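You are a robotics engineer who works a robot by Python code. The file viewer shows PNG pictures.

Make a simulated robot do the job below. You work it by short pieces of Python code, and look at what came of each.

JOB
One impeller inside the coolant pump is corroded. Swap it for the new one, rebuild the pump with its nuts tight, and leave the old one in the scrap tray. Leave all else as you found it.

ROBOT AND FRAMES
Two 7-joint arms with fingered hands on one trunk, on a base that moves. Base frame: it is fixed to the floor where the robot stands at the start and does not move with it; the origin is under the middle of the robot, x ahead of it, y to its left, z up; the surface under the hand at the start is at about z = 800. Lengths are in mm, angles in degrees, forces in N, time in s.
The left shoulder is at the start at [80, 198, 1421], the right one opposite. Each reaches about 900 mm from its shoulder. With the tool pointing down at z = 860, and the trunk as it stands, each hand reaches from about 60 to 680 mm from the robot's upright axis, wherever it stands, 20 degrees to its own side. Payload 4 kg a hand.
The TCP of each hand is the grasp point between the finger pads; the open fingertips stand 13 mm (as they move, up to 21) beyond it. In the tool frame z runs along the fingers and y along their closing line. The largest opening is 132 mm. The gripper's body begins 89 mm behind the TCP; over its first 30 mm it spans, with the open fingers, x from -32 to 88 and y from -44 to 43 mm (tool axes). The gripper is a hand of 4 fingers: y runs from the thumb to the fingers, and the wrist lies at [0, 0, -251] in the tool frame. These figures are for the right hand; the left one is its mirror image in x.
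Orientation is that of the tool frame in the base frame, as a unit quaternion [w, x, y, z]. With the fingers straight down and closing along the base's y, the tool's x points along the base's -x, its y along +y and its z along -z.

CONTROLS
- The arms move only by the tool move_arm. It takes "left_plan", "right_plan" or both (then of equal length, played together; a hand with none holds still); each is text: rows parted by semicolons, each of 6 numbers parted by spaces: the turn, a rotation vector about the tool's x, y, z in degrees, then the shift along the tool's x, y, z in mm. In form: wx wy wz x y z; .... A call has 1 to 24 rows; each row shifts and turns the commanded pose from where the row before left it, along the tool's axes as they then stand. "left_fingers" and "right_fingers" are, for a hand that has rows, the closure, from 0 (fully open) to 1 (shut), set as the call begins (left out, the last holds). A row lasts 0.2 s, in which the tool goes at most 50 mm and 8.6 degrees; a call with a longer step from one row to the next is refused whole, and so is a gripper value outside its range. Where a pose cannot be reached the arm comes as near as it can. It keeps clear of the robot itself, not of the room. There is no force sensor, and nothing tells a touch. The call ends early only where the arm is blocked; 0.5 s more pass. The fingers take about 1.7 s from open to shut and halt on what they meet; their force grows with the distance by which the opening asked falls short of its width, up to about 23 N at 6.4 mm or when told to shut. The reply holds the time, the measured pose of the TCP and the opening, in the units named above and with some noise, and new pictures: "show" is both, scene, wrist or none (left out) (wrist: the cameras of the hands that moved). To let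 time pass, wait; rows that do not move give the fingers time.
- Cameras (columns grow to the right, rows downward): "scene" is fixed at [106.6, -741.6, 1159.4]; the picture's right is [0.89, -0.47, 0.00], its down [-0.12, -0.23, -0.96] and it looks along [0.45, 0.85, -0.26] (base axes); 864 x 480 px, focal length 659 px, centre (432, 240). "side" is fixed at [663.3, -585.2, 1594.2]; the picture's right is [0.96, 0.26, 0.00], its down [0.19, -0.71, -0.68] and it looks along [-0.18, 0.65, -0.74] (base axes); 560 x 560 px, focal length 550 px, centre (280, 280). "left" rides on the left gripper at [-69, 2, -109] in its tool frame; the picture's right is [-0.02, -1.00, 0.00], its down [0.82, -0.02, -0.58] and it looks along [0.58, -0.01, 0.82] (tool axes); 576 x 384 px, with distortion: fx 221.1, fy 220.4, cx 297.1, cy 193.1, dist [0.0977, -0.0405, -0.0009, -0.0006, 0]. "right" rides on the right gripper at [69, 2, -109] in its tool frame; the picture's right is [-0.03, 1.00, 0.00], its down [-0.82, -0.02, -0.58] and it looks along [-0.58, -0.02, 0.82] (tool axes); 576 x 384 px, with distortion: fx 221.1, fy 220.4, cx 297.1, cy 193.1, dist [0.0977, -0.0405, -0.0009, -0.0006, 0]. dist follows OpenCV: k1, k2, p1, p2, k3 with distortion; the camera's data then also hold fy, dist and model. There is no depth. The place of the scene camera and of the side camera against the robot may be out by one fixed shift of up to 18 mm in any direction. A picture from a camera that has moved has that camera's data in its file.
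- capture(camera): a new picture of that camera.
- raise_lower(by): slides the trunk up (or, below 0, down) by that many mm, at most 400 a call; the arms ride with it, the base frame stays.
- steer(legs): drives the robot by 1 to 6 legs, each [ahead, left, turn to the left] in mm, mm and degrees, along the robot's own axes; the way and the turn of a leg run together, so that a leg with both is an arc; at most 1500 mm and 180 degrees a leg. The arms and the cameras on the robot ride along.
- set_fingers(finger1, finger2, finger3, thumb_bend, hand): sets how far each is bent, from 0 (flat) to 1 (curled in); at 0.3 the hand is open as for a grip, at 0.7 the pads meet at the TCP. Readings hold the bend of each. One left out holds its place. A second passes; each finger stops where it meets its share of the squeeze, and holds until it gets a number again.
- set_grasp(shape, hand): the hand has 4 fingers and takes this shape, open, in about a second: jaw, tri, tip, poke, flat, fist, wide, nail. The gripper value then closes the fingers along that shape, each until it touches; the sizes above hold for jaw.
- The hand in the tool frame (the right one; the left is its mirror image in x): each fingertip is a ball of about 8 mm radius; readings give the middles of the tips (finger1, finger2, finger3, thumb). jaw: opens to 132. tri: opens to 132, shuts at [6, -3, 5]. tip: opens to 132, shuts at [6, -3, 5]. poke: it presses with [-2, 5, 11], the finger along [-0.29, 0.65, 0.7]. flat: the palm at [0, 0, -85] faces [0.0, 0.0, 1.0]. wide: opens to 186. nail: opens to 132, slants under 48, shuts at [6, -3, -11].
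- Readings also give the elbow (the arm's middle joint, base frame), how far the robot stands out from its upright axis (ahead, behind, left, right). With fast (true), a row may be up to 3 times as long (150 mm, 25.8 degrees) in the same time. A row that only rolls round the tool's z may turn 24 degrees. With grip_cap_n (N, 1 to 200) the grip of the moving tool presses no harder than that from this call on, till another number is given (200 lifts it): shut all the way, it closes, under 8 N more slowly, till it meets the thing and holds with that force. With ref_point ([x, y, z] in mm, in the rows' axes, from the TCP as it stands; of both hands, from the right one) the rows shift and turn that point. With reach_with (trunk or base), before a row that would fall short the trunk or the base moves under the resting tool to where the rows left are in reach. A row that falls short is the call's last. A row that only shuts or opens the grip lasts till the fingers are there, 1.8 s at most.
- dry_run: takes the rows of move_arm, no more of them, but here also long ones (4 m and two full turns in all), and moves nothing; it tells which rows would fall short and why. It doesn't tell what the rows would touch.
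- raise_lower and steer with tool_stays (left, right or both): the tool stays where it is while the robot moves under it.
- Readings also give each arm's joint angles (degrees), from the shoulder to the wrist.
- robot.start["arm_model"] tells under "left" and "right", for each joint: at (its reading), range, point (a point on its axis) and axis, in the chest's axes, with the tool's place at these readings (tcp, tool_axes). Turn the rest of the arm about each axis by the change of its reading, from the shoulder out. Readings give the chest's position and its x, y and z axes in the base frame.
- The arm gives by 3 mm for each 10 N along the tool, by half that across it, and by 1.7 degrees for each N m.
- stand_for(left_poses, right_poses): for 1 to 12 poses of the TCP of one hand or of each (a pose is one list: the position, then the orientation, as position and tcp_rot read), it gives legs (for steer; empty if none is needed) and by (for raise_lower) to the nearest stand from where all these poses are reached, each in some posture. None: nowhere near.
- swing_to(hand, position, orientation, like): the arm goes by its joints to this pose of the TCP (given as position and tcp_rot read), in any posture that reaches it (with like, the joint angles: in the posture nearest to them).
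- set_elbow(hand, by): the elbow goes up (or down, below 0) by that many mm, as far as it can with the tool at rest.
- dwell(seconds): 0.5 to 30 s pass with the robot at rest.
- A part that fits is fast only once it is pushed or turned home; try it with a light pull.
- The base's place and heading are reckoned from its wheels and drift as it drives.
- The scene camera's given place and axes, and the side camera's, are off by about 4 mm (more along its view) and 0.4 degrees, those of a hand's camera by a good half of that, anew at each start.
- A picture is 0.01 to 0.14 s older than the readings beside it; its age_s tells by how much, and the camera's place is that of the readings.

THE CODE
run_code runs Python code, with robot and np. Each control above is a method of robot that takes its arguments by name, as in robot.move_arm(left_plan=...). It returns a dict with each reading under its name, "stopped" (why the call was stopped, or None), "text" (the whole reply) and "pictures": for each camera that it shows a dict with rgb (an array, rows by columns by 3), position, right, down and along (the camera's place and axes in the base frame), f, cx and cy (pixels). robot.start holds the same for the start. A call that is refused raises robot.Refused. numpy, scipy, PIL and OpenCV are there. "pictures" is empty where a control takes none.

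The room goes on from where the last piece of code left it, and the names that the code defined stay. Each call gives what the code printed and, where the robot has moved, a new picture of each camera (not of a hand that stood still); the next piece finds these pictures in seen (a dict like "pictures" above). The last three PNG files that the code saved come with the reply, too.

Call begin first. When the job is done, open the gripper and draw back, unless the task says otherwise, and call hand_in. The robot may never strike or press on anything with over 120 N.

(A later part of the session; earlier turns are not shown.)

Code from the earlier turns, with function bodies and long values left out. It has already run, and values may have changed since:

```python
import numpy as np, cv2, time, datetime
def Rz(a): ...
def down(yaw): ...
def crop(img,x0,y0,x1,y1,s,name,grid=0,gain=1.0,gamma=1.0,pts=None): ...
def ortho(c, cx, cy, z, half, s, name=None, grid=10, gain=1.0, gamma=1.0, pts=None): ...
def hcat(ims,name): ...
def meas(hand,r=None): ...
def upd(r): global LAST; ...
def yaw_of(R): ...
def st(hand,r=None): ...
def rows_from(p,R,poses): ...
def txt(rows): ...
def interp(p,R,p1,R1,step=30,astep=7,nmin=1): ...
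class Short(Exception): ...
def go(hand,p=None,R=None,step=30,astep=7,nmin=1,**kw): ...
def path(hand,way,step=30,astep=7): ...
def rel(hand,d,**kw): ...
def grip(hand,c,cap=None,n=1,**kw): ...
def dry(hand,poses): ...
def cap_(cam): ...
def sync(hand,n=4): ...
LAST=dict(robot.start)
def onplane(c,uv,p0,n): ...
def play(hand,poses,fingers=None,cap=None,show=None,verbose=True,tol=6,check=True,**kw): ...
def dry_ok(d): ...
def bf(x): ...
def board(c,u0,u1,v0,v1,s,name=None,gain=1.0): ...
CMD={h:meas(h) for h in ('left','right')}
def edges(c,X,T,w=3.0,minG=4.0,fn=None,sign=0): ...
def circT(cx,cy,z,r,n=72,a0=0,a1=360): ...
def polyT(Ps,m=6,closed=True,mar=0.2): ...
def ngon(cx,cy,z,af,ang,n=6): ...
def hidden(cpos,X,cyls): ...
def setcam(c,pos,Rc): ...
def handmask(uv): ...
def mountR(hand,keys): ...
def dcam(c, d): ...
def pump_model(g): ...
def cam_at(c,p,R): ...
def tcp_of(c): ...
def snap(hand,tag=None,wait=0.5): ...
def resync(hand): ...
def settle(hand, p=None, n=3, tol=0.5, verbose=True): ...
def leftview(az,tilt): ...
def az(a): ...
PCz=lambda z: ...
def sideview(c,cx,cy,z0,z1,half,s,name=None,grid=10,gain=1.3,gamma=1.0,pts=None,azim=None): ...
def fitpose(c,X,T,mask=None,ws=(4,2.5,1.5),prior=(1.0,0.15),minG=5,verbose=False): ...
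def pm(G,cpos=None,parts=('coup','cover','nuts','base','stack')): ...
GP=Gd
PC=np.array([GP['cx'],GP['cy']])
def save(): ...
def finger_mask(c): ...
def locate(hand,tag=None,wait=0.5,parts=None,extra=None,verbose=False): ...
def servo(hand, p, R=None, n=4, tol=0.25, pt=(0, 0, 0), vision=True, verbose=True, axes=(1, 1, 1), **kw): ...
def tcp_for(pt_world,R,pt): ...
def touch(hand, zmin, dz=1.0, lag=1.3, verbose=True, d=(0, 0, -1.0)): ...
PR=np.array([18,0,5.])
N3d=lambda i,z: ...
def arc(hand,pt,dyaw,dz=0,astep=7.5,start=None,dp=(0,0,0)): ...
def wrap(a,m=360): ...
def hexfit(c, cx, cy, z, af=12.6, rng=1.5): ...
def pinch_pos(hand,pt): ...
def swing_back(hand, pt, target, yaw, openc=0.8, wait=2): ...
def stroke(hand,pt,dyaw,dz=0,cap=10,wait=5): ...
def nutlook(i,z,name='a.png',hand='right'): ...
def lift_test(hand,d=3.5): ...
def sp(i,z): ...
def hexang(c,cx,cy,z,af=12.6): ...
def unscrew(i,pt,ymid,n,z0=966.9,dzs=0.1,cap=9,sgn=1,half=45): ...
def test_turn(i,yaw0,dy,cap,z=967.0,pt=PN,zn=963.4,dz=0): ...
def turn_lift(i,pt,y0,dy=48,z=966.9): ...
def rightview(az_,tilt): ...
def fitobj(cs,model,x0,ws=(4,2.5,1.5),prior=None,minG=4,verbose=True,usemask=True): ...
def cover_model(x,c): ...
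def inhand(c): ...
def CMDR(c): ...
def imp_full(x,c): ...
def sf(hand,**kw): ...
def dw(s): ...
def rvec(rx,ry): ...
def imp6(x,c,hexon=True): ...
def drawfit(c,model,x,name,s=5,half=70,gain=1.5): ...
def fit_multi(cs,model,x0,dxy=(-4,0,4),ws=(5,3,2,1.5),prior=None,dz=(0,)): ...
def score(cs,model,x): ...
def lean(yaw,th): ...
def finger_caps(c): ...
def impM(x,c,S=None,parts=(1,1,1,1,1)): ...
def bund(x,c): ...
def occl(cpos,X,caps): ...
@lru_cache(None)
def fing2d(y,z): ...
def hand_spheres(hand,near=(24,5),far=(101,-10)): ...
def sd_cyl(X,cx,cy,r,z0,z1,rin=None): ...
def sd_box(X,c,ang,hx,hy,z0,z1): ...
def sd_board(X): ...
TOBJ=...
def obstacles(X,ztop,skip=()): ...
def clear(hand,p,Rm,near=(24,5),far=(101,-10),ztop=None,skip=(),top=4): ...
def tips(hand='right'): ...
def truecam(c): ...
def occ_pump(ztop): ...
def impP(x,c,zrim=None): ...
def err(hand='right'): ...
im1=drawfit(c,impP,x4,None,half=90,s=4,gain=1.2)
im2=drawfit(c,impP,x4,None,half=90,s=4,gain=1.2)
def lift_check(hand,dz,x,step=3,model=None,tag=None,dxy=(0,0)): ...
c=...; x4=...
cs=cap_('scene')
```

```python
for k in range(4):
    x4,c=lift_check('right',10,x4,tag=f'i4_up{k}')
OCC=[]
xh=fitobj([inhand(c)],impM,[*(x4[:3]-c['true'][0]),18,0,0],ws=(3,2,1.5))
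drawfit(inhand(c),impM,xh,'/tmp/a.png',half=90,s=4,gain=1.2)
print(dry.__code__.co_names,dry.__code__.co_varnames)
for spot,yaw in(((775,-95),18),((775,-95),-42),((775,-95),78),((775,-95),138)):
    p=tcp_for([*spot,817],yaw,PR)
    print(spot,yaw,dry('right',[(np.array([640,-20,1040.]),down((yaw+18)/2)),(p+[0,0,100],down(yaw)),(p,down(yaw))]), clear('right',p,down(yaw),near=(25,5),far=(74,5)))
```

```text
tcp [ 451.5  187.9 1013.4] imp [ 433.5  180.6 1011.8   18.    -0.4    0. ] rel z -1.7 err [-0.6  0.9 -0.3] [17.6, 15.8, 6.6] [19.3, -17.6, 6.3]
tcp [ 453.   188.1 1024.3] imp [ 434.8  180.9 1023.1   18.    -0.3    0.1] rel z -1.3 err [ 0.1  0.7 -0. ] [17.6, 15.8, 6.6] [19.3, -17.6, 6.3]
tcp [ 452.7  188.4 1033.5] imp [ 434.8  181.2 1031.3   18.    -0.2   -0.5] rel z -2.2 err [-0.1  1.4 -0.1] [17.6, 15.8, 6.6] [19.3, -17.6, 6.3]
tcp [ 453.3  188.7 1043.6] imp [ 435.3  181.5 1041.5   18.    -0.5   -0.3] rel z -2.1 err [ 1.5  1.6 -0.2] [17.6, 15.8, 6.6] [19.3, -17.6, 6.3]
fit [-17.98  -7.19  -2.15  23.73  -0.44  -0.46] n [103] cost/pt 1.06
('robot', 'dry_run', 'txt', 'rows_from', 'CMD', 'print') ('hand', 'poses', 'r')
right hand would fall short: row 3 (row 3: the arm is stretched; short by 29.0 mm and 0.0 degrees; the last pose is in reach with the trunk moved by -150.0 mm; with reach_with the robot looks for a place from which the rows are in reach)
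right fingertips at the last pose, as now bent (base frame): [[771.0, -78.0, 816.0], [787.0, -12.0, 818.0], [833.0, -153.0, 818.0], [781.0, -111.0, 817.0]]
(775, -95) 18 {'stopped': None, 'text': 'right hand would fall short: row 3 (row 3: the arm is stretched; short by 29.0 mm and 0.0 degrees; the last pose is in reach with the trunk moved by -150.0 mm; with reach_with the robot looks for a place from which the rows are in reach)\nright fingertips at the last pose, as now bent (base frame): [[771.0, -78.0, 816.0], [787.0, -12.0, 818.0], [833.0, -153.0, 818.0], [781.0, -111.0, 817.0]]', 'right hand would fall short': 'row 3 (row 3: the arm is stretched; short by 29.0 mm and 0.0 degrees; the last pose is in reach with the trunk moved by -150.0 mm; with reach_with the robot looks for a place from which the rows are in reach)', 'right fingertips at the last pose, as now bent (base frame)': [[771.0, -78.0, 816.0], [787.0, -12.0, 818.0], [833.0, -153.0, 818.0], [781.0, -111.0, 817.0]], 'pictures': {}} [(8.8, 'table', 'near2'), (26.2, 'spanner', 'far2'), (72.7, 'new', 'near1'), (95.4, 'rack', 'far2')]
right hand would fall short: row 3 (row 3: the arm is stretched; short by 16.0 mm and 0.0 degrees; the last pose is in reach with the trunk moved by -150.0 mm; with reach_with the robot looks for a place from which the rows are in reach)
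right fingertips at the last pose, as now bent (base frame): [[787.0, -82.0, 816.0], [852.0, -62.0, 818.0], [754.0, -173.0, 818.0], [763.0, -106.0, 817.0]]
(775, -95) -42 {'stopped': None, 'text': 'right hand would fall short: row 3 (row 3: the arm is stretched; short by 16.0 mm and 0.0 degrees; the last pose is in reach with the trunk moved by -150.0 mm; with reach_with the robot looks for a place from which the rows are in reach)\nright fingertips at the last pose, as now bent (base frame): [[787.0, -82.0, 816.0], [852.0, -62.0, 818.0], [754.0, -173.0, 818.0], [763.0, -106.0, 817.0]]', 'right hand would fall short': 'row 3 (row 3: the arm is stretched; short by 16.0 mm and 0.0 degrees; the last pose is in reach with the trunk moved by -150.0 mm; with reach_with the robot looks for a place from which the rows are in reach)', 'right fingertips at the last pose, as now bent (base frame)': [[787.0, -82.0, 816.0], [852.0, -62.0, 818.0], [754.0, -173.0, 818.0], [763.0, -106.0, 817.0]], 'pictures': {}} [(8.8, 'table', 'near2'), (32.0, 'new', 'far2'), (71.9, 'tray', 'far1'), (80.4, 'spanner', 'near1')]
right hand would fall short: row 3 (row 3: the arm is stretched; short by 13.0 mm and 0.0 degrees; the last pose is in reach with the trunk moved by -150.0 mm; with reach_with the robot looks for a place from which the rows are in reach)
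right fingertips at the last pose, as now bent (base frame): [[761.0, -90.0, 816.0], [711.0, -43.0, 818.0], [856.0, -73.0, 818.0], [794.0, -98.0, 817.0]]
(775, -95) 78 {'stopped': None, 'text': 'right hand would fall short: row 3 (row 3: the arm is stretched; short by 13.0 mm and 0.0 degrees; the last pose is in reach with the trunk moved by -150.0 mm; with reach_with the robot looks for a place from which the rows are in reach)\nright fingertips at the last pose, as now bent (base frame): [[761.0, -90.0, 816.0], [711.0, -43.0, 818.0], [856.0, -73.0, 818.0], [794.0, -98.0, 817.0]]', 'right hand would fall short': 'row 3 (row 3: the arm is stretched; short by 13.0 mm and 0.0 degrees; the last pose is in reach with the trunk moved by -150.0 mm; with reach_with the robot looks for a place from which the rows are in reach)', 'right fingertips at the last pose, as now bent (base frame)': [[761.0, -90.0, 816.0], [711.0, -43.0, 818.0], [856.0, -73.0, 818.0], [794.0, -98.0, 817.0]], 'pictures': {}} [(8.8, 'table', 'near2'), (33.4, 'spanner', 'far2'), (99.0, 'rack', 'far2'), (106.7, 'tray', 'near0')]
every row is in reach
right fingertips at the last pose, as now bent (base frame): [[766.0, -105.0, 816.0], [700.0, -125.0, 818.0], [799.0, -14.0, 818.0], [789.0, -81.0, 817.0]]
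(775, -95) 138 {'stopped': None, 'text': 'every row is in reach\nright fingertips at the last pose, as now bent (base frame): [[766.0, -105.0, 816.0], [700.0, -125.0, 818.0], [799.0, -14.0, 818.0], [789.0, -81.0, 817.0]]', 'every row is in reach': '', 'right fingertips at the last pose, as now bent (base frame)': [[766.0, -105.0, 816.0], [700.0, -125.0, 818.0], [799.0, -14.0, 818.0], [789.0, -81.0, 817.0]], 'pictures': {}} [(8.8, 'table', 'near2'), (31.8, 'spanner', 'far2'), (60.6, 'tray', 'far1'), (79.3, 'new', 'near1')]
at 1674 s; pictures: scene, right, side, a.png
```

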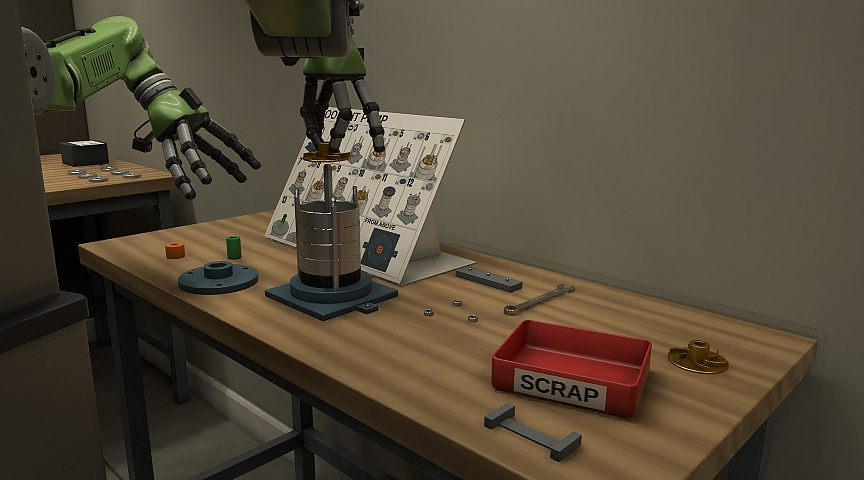

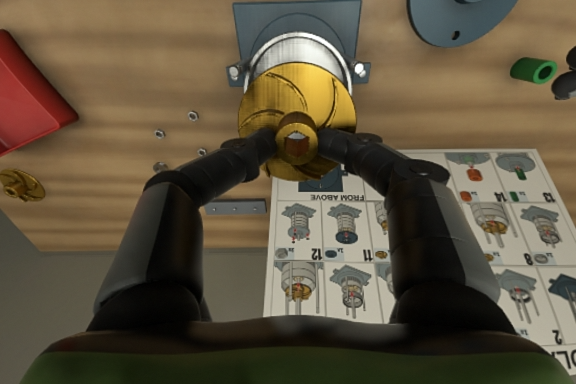

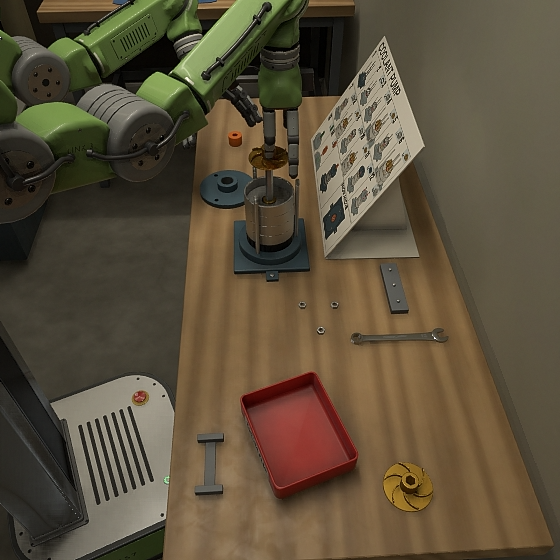

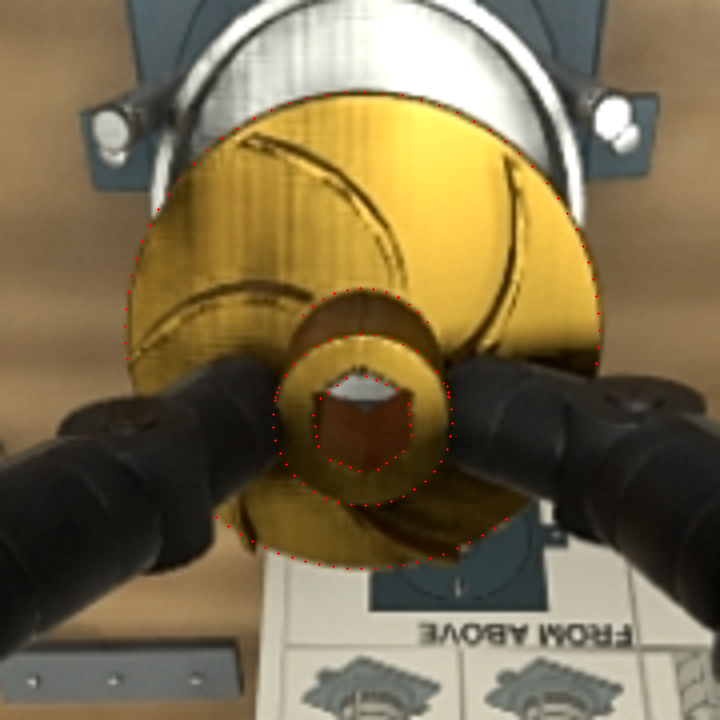

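```python
SI4=np.array([765,-125.])
way=[(np.array([500,50,1040.]),down(25)),(np.array([600,-30,920.]),down(50)),(tcp_for([*SI4,860],78,PR),down(78))]
play('right',path('right',way,step=22,astep=5),tol=12)
c=snap('right','i4_t'); xh=fit_multi([inhand(c)],impM,[*(Rz(60)@xh[:3]),78,0,0],dxy=(0,),ws=(4,3,2,1.5)); tips()
zb=meas('right')[0][2]+xh[2]-24; print('bottom',zb)
rel('right',[0,0,-(zb-806)],step=10)
for k in range(12):
    rel('right',[0,0,-1.2],verbose=False); p,_=meas('right'); lag=p[2]-CMD['right'][0][2]
    print(round(p[2],1),round(lag,1),LAST['right_fingertips'][0][2],LAST['right_fingertips'][3][2])
    if lag>1.2 or p[2]+xh[2]-24<796.5: break
c=snap('right','i4_t2'); x=fit_multi([c],impM,[*(meas('right')[0]+xh[:3]),78,0,0],dxy=(0,),ws=(4,3,2,1.5))
cs=cap_('scene'); crop(cs['rgb'],580,260,740,380,6,'/tmp/b.png',gain=1.3)
```

```text
right t=1679.4 p [ 770.  -105.5  868. ] yaw 78.0 z-ax [-0.002, -0.004, -1.0] err [1.26 1.89 3.  ] [-0.23  0.11 -0.02] open 19.0 q [26, 31, 23, 24, 152, 94, -2] 
best 2459.9 [ -2.74 -18.95  -3.34  80.47   1.53  -0.78]
[[17.6, 15.8, 6.6], [-17.5, 73.9, 5.0], [-17.6, -74.1, 5.0], [19.3, -17.6, 6.3]] [0.65, 0.3, 0.3, 0.65]
bottom 840.9600816767525
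right t=1681.2 p [ 770.6 -106.1  832. ] yaw 77.9 z-ax [-0.002, -0.004, -1.0] err [1.86 1.29 1.96] [-0.23  0.11 -0.09] open 19.0 q [26, 38, 13, 22, 155, 86, 1] 
830.6 1.8 6.6 6.3
best 2320.3 [ 767.49 -125.56  827.7    81.23    1.53   -1.57]
at 1682 s; pictures: scene, right, side, b.png
```

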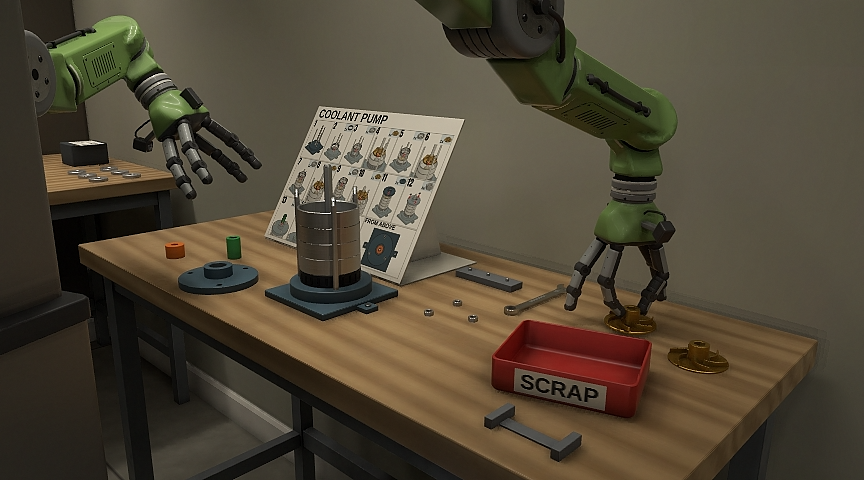

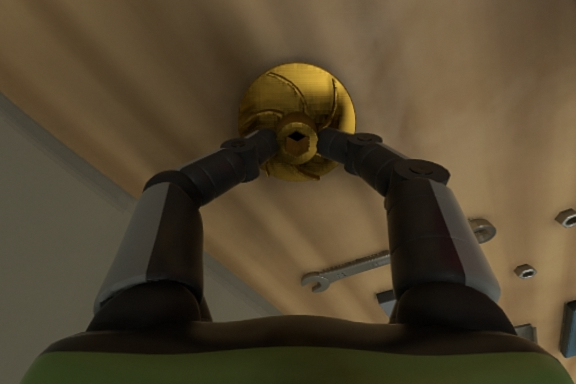

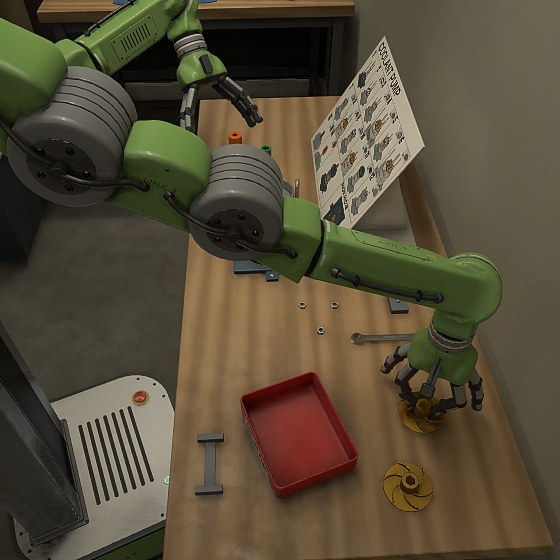

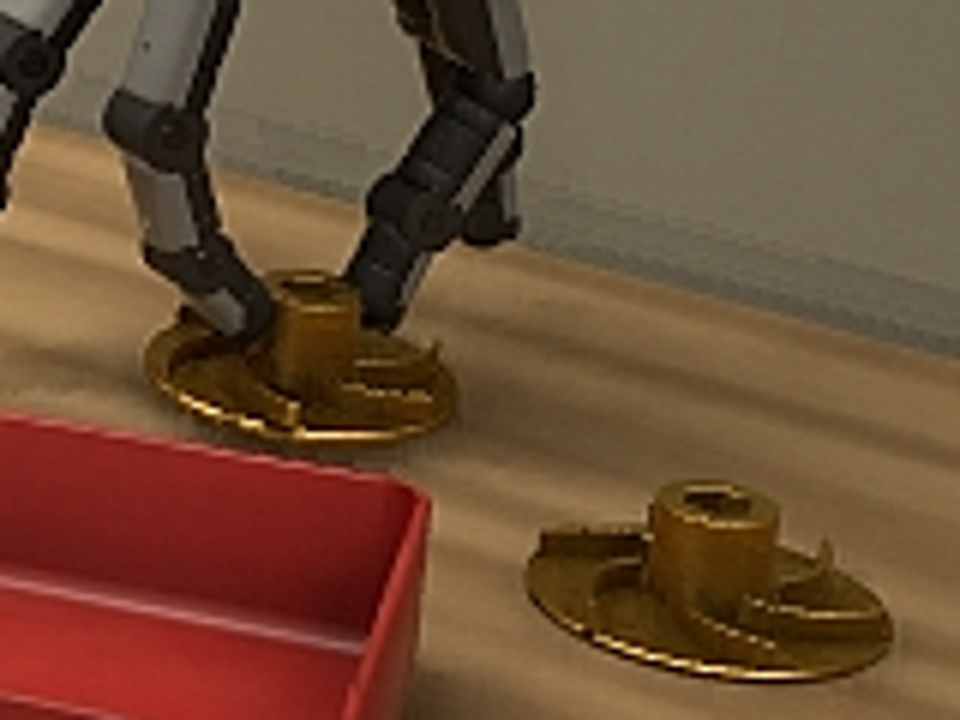

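```python
for k in range(4):
    rel('right',[0,0,-1.8],verbose=False); p,_=meas('right'); lag=p[2]-CMD['right'][0][2]
    c=snap('right'); x=fitobj([c],impM,x-[0,0,1,0,0,0],ws=(3,2,1.5),verbose=False)
    print(round(p[2],1),round(lag,1),np.round(x,1),LAST['right_fingertips'][0][2],LAST['right_fingertips'][3][2])
sf('right',finger1=0.6,thumb_bend=0.6); dw(0.5); tips()
rel('right',[0,0,25],step=8)
c=snap('right','i4_table'); x=fit_multi([c],impM,x,dxy=(0,),ws=(4,3,2,1.5)); XI4=x.copy()
TOBJ['i4']=(x[0],x[1],36,824)
drawfit(c,impM,x,'/tmp/a.png',half=70,s=5,gain=1.6)
rel('right',[0,0,80])
upd(robot.set_grasp(shape='jaw',hand='right'))
for yaw in (108,48,-12,168,78):
    print(yaw,[clear('right',np.r_[PC,z],down(yaw),near=(y,5),far=(y,5),top=3) for y,z in((66,941),(51,941))])
```

```text
828.2 1.2 [ 767.9 -125.3  825.    81.7    1.4   -1.1] 6.6 6.3
827.0 1.8 [ 767.7 -124.7  823.4   78.8    0.3   -0.8] 6.6 6.3
825.5 2.1 [ 767.8 -124.6  822.6   78.9    0.    -0.5] 5.6 6.3
825.1 3.5 [ 768.2 -125.5  822.6   78.     0.1   -0.2] 4.7 4.5
[[17.8, 24.6, 4.5], [-17.5, 73.9, 5.0], [-17.6, -74.1, 5.0], [19.4, -24.7, 5.0]] [0.6, 0.3, 0.3, 0.6]
right t=1689.1 p [ 769.  -105.5  848.3] yaw 77.9 z-ax [-0.002, -0.004, -1.0] err [0.26 1.89 1.66] [-0.23  0.11 -0.09] open 33.8 q [26, 33, 19, 24, 153, 91, -1] 
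best 2815.7 [ 769.28 -124.21  822.65   77.33    0.48    0.17]
right t=1690.6 p [ 771.  -105.8  928.2] yaw 78.0 z-ax [0.001, -0.004, -1.0] err [2.26 1.59 1.56] [-0.25 -0.06 -0.02] open 33.9 q [26, 24, 37, 29, 145, 109, -10] 
108 [[(10.0, 'rod0', 'near1'), (13.8, 'stack', 'near2'), (17.0, 'shaft', 'palm')], [(-0.5, 'stack', 'near2'), (5.6, 'rod0', 'near2'), (17.0, 'shaft', 'palm')]]
48 [[(10.0, 'rod1', 'far1'), (13.8, 'stack', 'near2'), (17.0, 'shaft', 'palm')], [(-0.5, 'stack', 'near2'), (5.6, 'rod1', 'far2'), (17.0, 'shaft', 'palm')]]
-12 [[(10.0, 'rod2', 'near1'), (13.8, 'stack', 'near2'), (17.0, 'shaft', 'palm')], [(-0.5, 'stack', 'near2'), (5.6, 'rod2', 'near2'), (17.0, 'shaft', 'palm')]]
168 [[(10.0, 'rod2', 'far1'), (13.8, 'stack', 'far2'), (17.0, 'shaft', 'palm')], [(-0.5, 'stack', 'near2'), (5.6, 'rod2', 'far2'), (17.0, 'shaft', 'palm')]]
78 [[(9.9, 'rod0', 'far1'), (10.0, 'rod1', 'far1'), (13.8, 'stack', 'near2')], [(-2.1, 'rod0', 'far2'), (-2.0, 'rod1', 'far2'), (-0.5, 'stack', 'near2')]]
at 1692 s; pictures: scene, right, side, a.png
```

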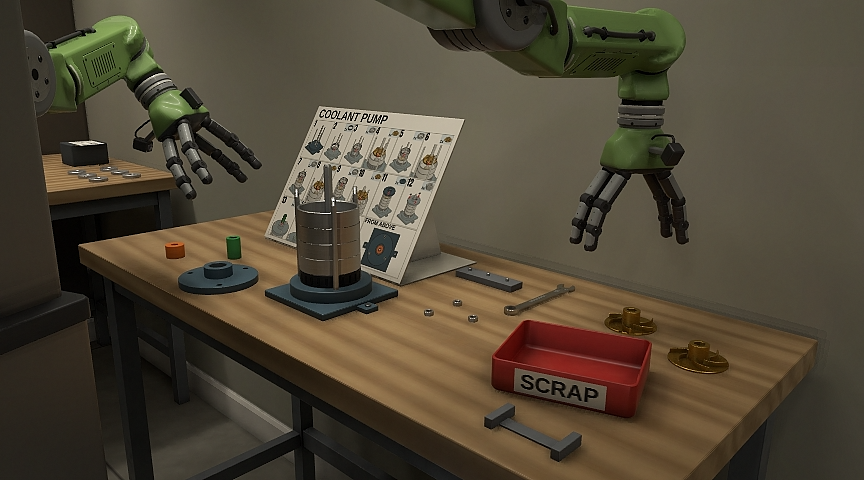

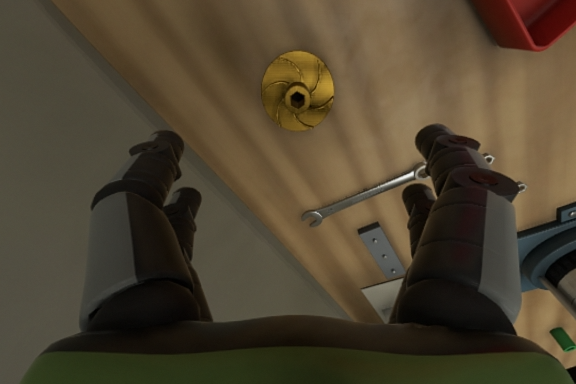

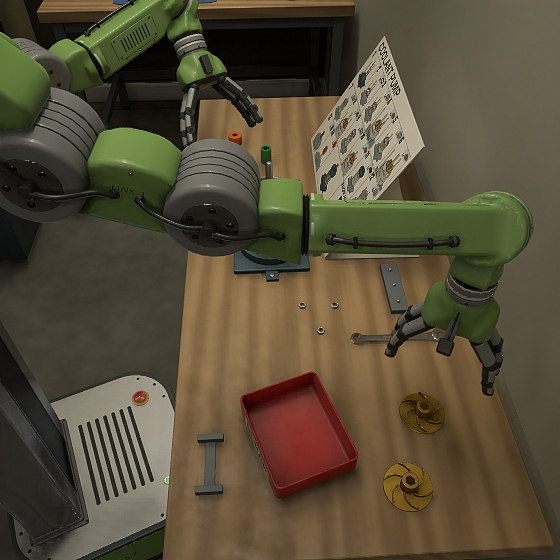

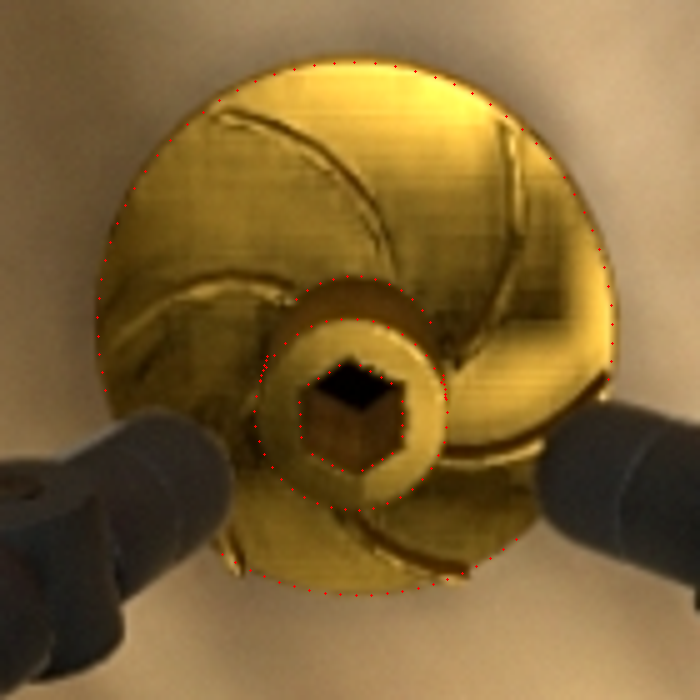

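```python
go('right',[620,-20,1040],48,tol=12,fingers=0.1)
go('right',[*PC,1050],48,tol=12)
servo('right',[*PC,1020],48,tol=0.8,n=2)
go('right',CMD['right'][0]+[0,0,-50],48,step=12)
servo('right',[*PC,965],48,tol=0.5,n=2); tips()
c=locate('right','h4a')
HS=dict(ro=46.6,ri=42.8,rc=13.0,zf=20.5)
def housM(x,c,S=None,hole=True):
    S=S or HS
    cx,cy,cz,_,rx,ry=x[:6]
    Rm=rvec(rx,ry); o=np.array([cx,cy,cz]); cp=Rm.T@(c['position']-o)
    X1,T1=circT(0,0,0,S['ro'],n=90); X2,T2=circT(0,0,0,S['ri'],n=90)
    X3,T3=circT(0,0,-S['zf'],S['rc'],n=30); X4,T4=circT(0,0,-S['zf'],S['ri'],n=60)
    X=np.vstack([X1,X2,X3,X4]);T=np.vstack([T1,T2,T3,T4])
    t=(0-X[:,2])/(cp[2]-X[:,2]); q=X+(cp-X)*t[:,None]
    vis=(X[:,2]>-0.1)|(np.hypot(q[:,0],q[:,1])<S['ri']-2.5)
    if not hole: vis[180:210]=False
    Xw=X@Rm.T+o
    if 'occ_cache' not in c or c['occ_cache'][0] is not c['position']: c['occ_cache']=(c['position'],finger_caps(c))
    vis&=~occl(c['position'],Xw,c['occ_cache'][1])
    if OCC: vis&=~hidden(c['position'],Xw,OCC)
    return Xw,T@Rm.T,vis
ortho(c,*PC,925,55,8,'/tmp/b.png',gain=1.2)
OCC=occ_pump(921.3)
xH=fit_multi([c],housM,[434.5,181.3,945.3,0,0,0],dxy=(0,),ws=(3,2,1.5))
drawfit(c,housM,xH,'/tmp/a.png',half=105,s=4,gain=1.2)
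```

```text
right t=1694.0 p [ 621.2  -17.  1042.1] yaw 48.3 z-ax [-0.001, 0.002, -1.0] err [1.2 3.  2.1] [0.1  0.05 0.26] open 119.0 q [10, -11, 72, 51, 122, 145, 14] 
right t=1696.5 p [ 435.   182.6 1053. ] yaw 48.3 z-ax [0.002, -0.004, -1.0] err [-0.26  1.49  3.  ] [-0.21 -0.09  0.26] open 119.0 q [-26, -2, 63, 53, 117, 151, 44] 
  servo 0 [ -0.16  -2.43 -32.17] [-0.05 -0.1  -0.32]
  servo 1 [-1.27 -0.22  1.54] [ 0.06 -0.05  0.1 ]
  servo 2 [0.72 1.04 0.82] [-0.02  0.02  0.1 ]
right t=1700.9 p [434.7 180.7 969.3] yaw 47.9 z-ax [0.002, 0.001, -1.0] err [0.16 0.63 0.12] [ 0.05 -0.1  -0.1 ] open 119.0 q [-26, 0, 47, 60, 128, 137, 56] 
  servo 0 [ 0.93  0.55 -4.67] [-0.05  0.02  0.15]
  servo 1 [0.15 0.12 0.34] [0.12 0.07 0.16]
[[17.6, 68.1, 5.1], [-18.4, 66.7, 4.4], [-18.1, -67.4, 6.4], [18.8, -68.4, 5.9]] [0.34, 0.34, 0.34, 0.34]
best 3776.8 [433.9  181.06 945.6    0.    -0.1   -0.3 ]
at 1703 s; pictures: scene, right, side, b.png, a.png
```

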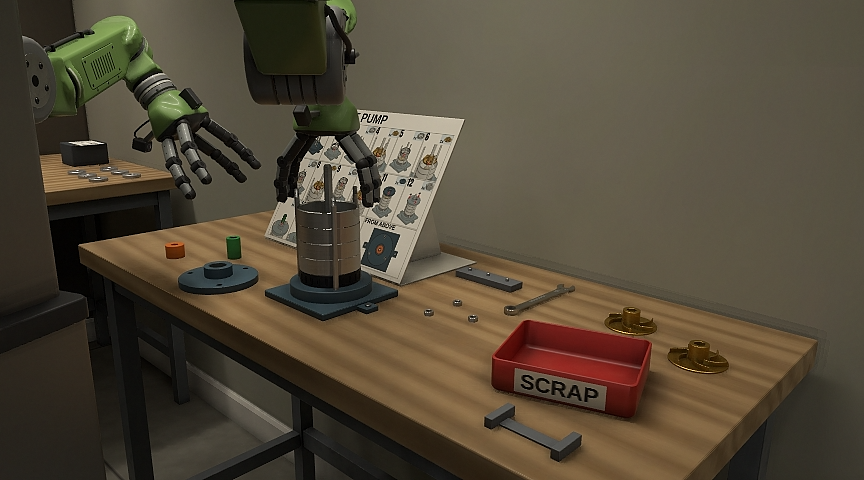

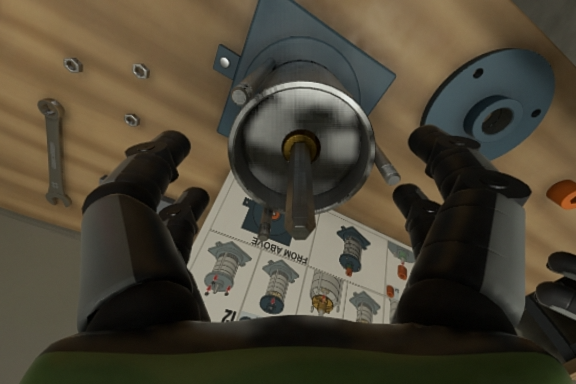

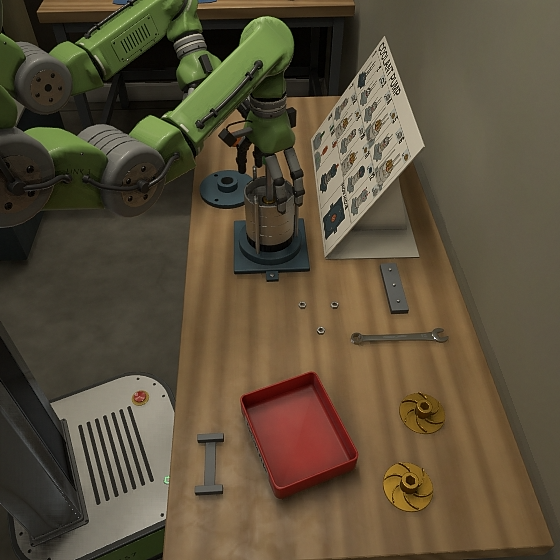

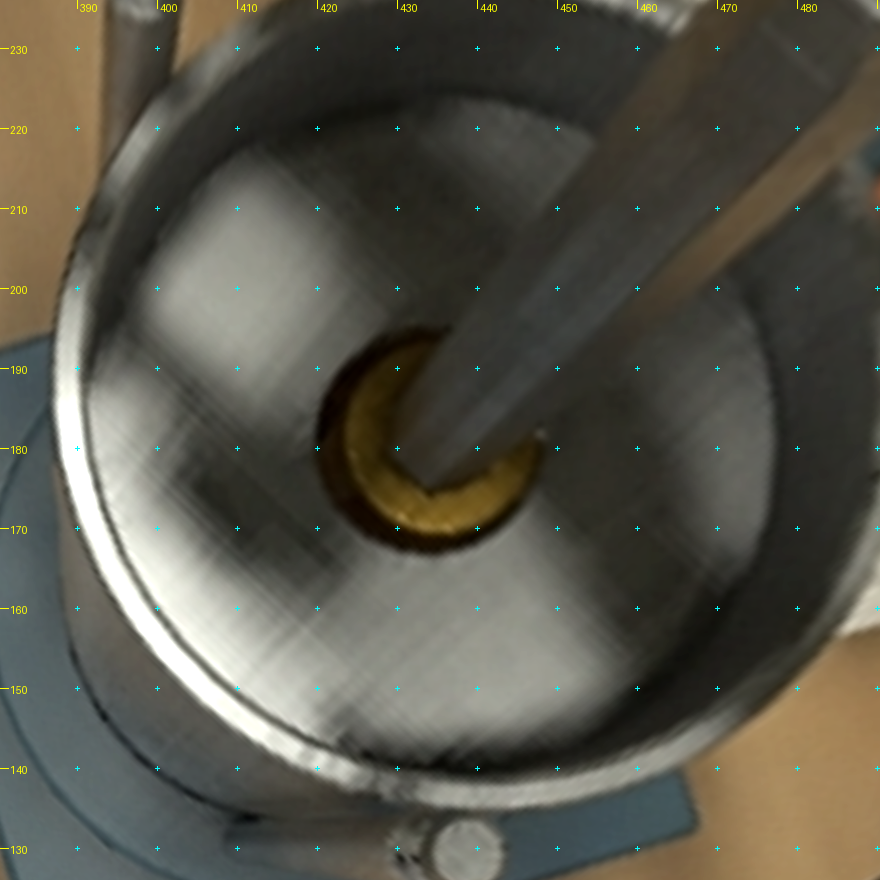

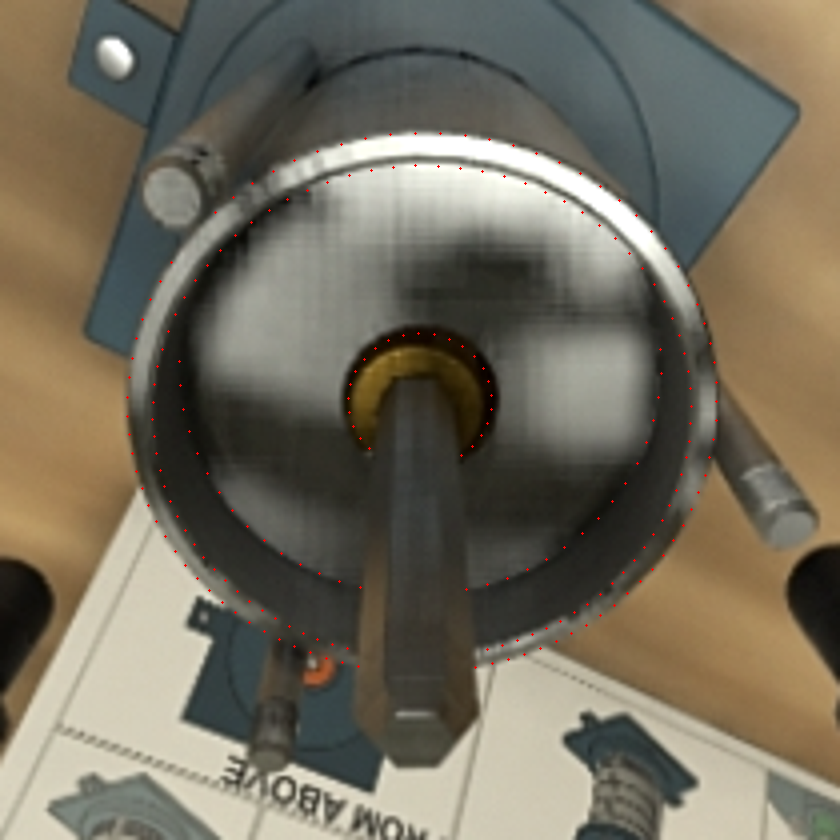

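```python
HS.update(rc=14.2,ri=43.2)
HC=np.array([434.3,181.2])
go('right',CMD['right'][0]+[-0.8,0,-22],48,step=6)
servo('right',[*HC,940],48,tol=0.5,n=2); err()
grip('right',1.0,cap=20,n=8); tips(); err()
c=locate('right','h4b'); xH=fit_multi([c],housM,xH,dxy=(0,),ws=(3,2,1.5)); im1=drawfit(c,housM,xH,None,half=120,s=3,gain=1.2)
for k in range(2):
    xH,c=lift_check('right',4,xH,step=2,model=housM)
im2=drawfit(c,housM,xH,None,half=120,s=3,gain=1.2); hcat([im1,im2],'/tmp/a.png')
cs=cap_('scene'); crop(cs['rgb'],270,140,390,260,7,'/tmp/b.png',gain=1.3)
```

```text
right t=1704.3 p [434.7 180.8 943.9] yaw 47.9 z-ax [0.001, -0.002, -1.0] err [ 0.4  -0.18  1.24] [-0.1  -0.05 -0.1 ] open 119.0 q [-26, 2, 42, 61, 132, 131, 60] 
  servo 0 [-0.12  0.25 -3.5 ] [-0.06  0.01  0.1 ]
  servo 1 [-0.97  0.07  0.35] [ 0.03 -0.05  0.09]
  servo 2 [ 0.74 -0.38  0.3 ] [0.17 0.05 0.11]
   err tool [-0.1  0.7  0.3] world [-0.5  0.5 -0.3]
right t=1710.3 p [433.1 182.3 939.7] yaw 47.9 z-ax [-0.001, 0.002, -1.0] err [-0.46  0.72  0.  ] [ 0.1   0.05 -0.1 ] open 71.6 q [-26, 2, 41, 61, 133, 130, 61] 
[[18.5, 43.1, 5.6], [-17.5, 43.4, 5.6], [-17.3, -44.5, 4.9], [19.8, -44.8, 5.3]] [0.49, 0.49, 0.48, 0.48]
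   err tool [-0.2  0.8 -0. ] world [-0.5  0.7  0. ]
best 3568.4 [434.9  180.49 944.28  -0.     0.09   0.24]
tcp [433.2 180.9 942.2] imp [434.3 179.7 946.4   0.   -0.    0.4] rel z 4.2 err [-0.7 -0.7 -1.1] [18.5, 43.1, 5.6] [20.0, -44.3, 5.4]
tcp [433.9 180.9 946.7] imp [434.5 179.7 949.3   0.    0.9  -1.5] rel z 2.6 err [ 0.3 -1.2 -0.9] [18.5, 43.1, 5.6] [20.1, -44.9, 5.0]
at 1713 s; pictures: scene, right, side, a.png, b.png
```

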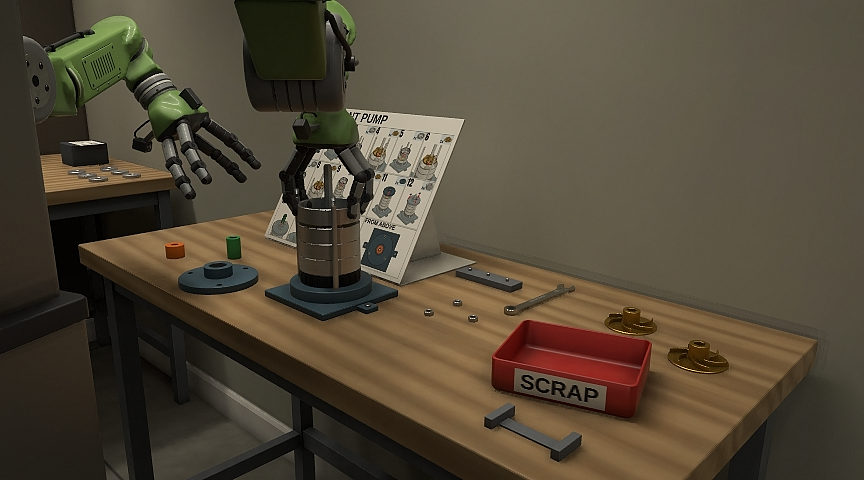

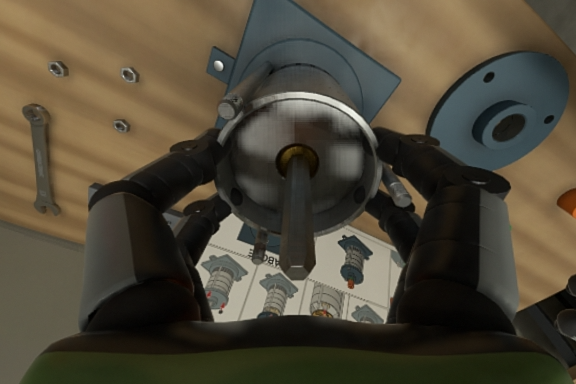

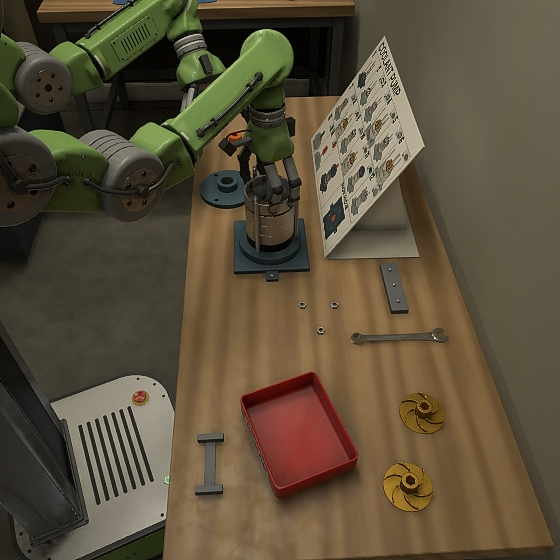

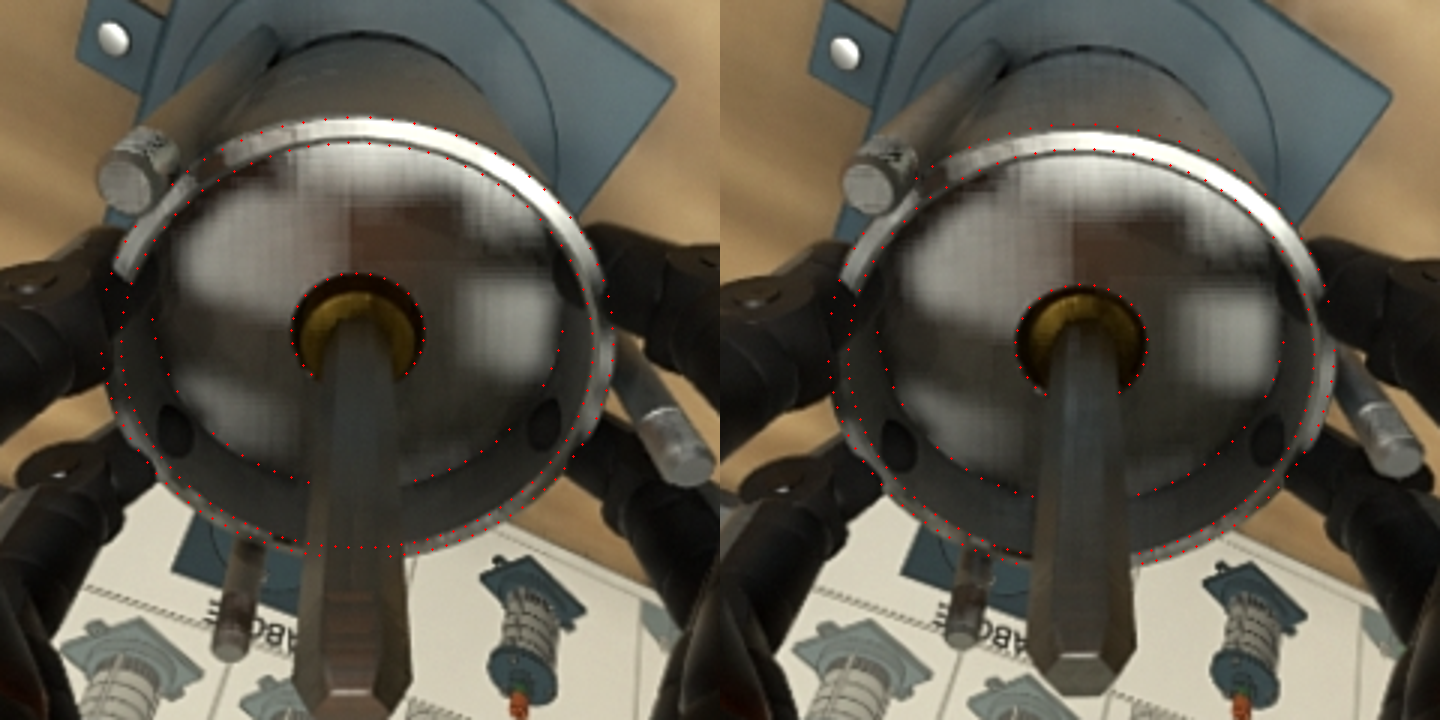

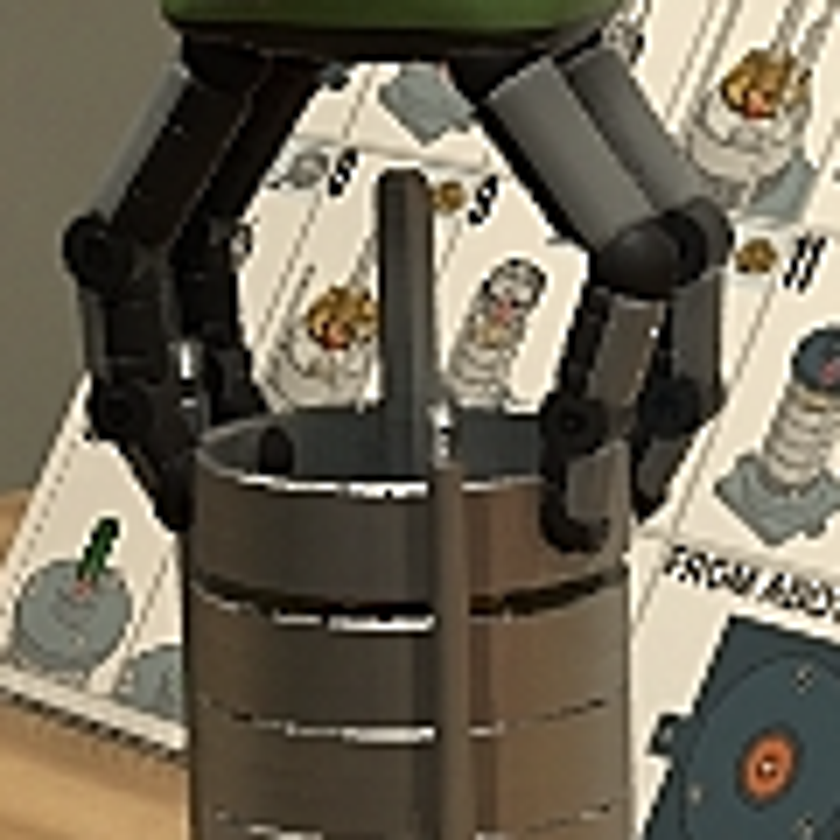

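```python
grip('right',1.0,cap=12,n=6); tips(); err()
xH,c=lift_check('right',4,xH,step=2,model=housM)
for k in range(4):
    dxy=np.clip(np.array(PC)-xH[:2],-0.8,0.8)*0.7
    xH,c=lift_check('right',11,xH,step=4,model=housM,dxy=dxy)
    if xH[2]-c['true'][0][2]<0: print('slip?'); break
drawfit(c,housM,xH,'/tmp/a.png',half=120,s=3,gain=1.2)
cs=cap_('scene'); crop(cs['rgb'],270,120,390,240,7,'/tmp/b.png',gain=1.3)
```

```text
right t=1715.0 p [433.9 180.6 946.9] yaw 48.0 z-ax [0.001, -0.002, -1.0] err [ 0.34 -0.98 -0.8 ] [-0.1  -0.05  0.01] open 72.3 q [-26, 1, 42, 61, 132, 132, 60] 
[[18.5, 43.1, 5.6], [-17.5, 43.4, 5.6], [-17.3, -44.5, 4.9], [19.8, -44.5, 5.3]] [0.49, 0.49, 0.47, 0.48]
   err tool [ 0.5 -0.9  0.8] world [ 0.3 -1.  -0.8]
tcp [433.4 180.8 950.9] imp [434.2 179.6 953.3   0.    1.2  -1.5] rel z 2.5 err [-0.6 -1.4 -1.5] [18.5, 43.1, 5.6] [19.8, -44.5, 5.3]
tcp [433.9 182.3 963.1] imp [434.3 180.6 958.5   0.    6.1  -8.2] rel z -4.6 err [-0.7  1.   0.1] [18.5, 43.1, 5.6] [19.8, -44.5, 5.3]
slip?
at 1718 s; pictures: scene, right, side, a.png, b.png
```

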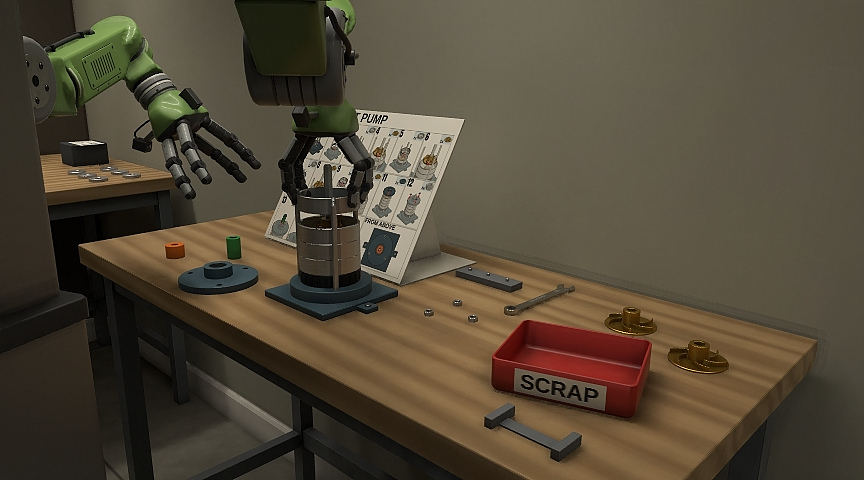

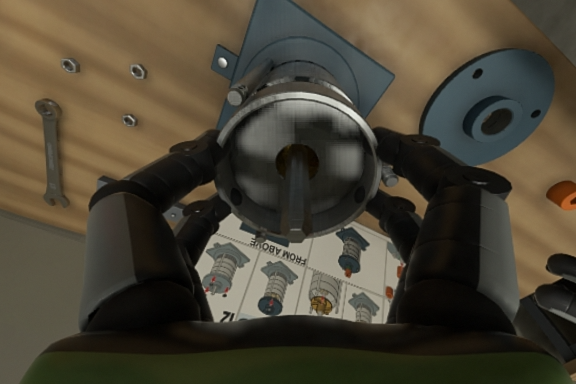

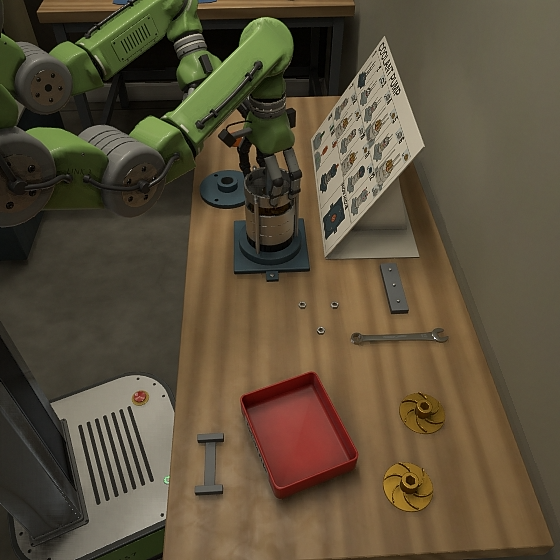

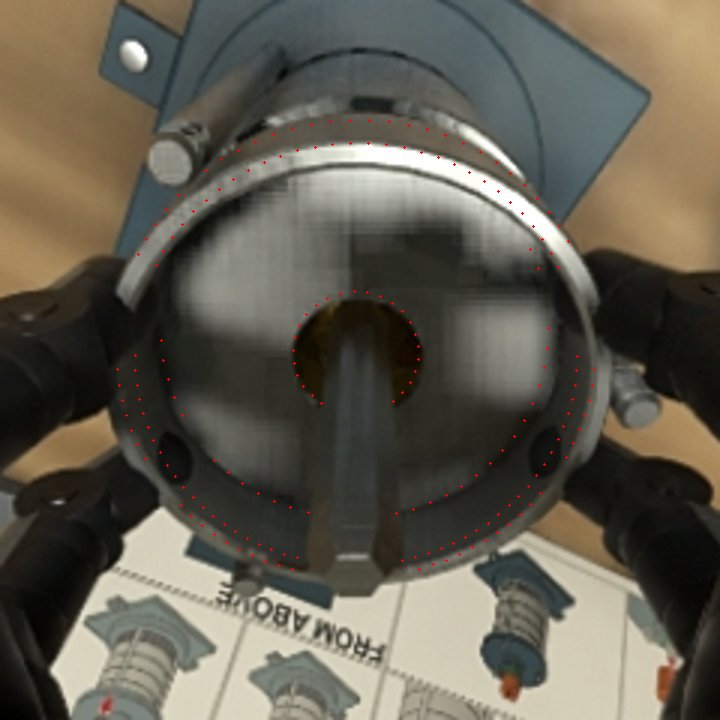

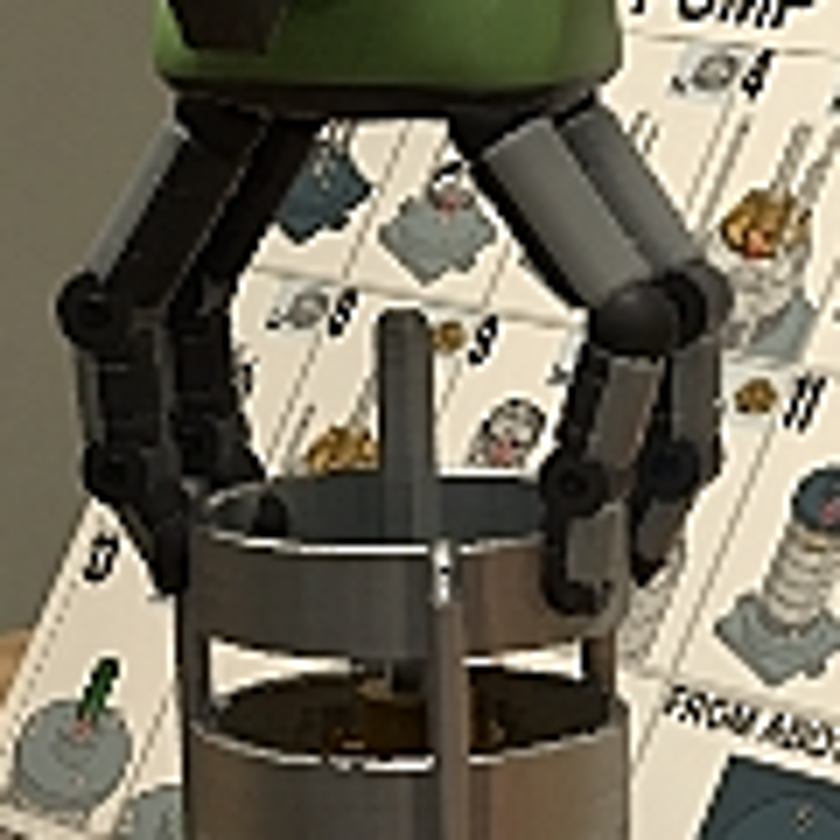

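```python
rel('right',[0,0,35],step=5); err()
rel('right',[0,0,50],step=8); err(); tips()
GP['ztop']=921.3; OCC=[]
c=snap('right','h4_up'); xh=fitobj([inhand(c)],housM,[0.5,-1,4,0,0,0],ws=(3,2,1.5))
drawfit(inhand(c),housM,xh,'/tmp/a.png',half=120,s=3,gain=1.2)
for spot in((670,-75),(680,-80)):
  for yaw in (18,48,78,-12):
    print(spot,yaw,clear('right',np.r_[spot,820],down(yaw),near=(62,5),far=(62,5),skip=('table',)))
cs=cap_('side'); crop(cs['rgb'],230,150,320,250,9,'/tmp/b.png',gain=1.3)
```

```text
right t=1719.5 p [434.  180.7 998.4] yaw 48.0 z-ax [0.0, 0.0, -1.0] err [-0.12 -1.44  0.7 ] [0.   0.   0.01] open 72.8 q [-26, -1, 52, 59, 124, 143, 52] 
   err tool [ 1.1 -0.9 -0.7] world [-0.1 -1.4  0.7]
right t=1721.3 p [ 435.1  180.9 1048.5] yaw 48.0 z-ax [0.003, -0.001, -1.0] err [ 0.98 -1.24  0.8 ] [-0.06 -0.15  0.01] open 72.9 q [-26, -2, 63, 54, 115, 153, 43] 
   err tool [ 0.3 -1.6 -0.8] world [ 1.  -1.2  0.8]
[[18.5, 43.1, 5.6], [-17.5, 43.4, 5.6], [-17.3, -44.5, 4.9], [19.8, -44.5, 5.3]] [0.49, 0.49, 0.47, 0.48]
fit [ 0.29 -0.87  4.46  0.   -0.57 -0.84] n [124] cost/pt 1.34
(670, -75) 18 [(-5.0, 'spanner', 'near2'), (18.0, 'i4', 'far2'), (28.0, 'tray', 'near1'), (41.1, 'n2', 'near2')]
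(670, -75) 48 [(-5.0, 'spanner', 'far2'), (-0.6, 'i4', 'far2'), (36.7, 'n2', 'near2'), (46.5, 'tray', 'near1')]
(670, -75) 78 [(-0.5, 'i4', 'near2'), (12.7, 'tray', 'near1'), (21.0, 'spanner', 'far2'), (35.9, 'n2', 'far2')]
(670, -75) -12 [(-5.0, 'spanner', 'near2'), (5.1, 'tray', 'near1'), (51.8, 'i4', 'far2'), (66.5, 'rack', 'near1')]
(680, -80) 18 [(-3.0, 'spanner', 'far2'), (8.9, 'i4', 'far2'), (32.6, 'tray', 'near1'), (51.9, 'n2', 'near2')]
(680, -80) 48 [(-10.3, 'i4', 'far2'), (-3.1, 'spanner', 'far2'), (46.5, 'n2', 'near2'), (47.3, 'tray', 'near1')]
(680, -80) 78 [(-10.3, 'i4', 'near2'), (17.1, 'tray', 'near1'), (19.3, 'spanner', 'far2'), (46.0, 'n2', 'far2')]
(680, -80) -12 [(-3.5, 'spanner', 'near2'), (9.7, 'tray', 'near1'), (42.9, 'i4', 'far2'), (67.6, 'rack', 'near1')]
at 1722 s; pictures: scene, right, side, a.png, b.png
```

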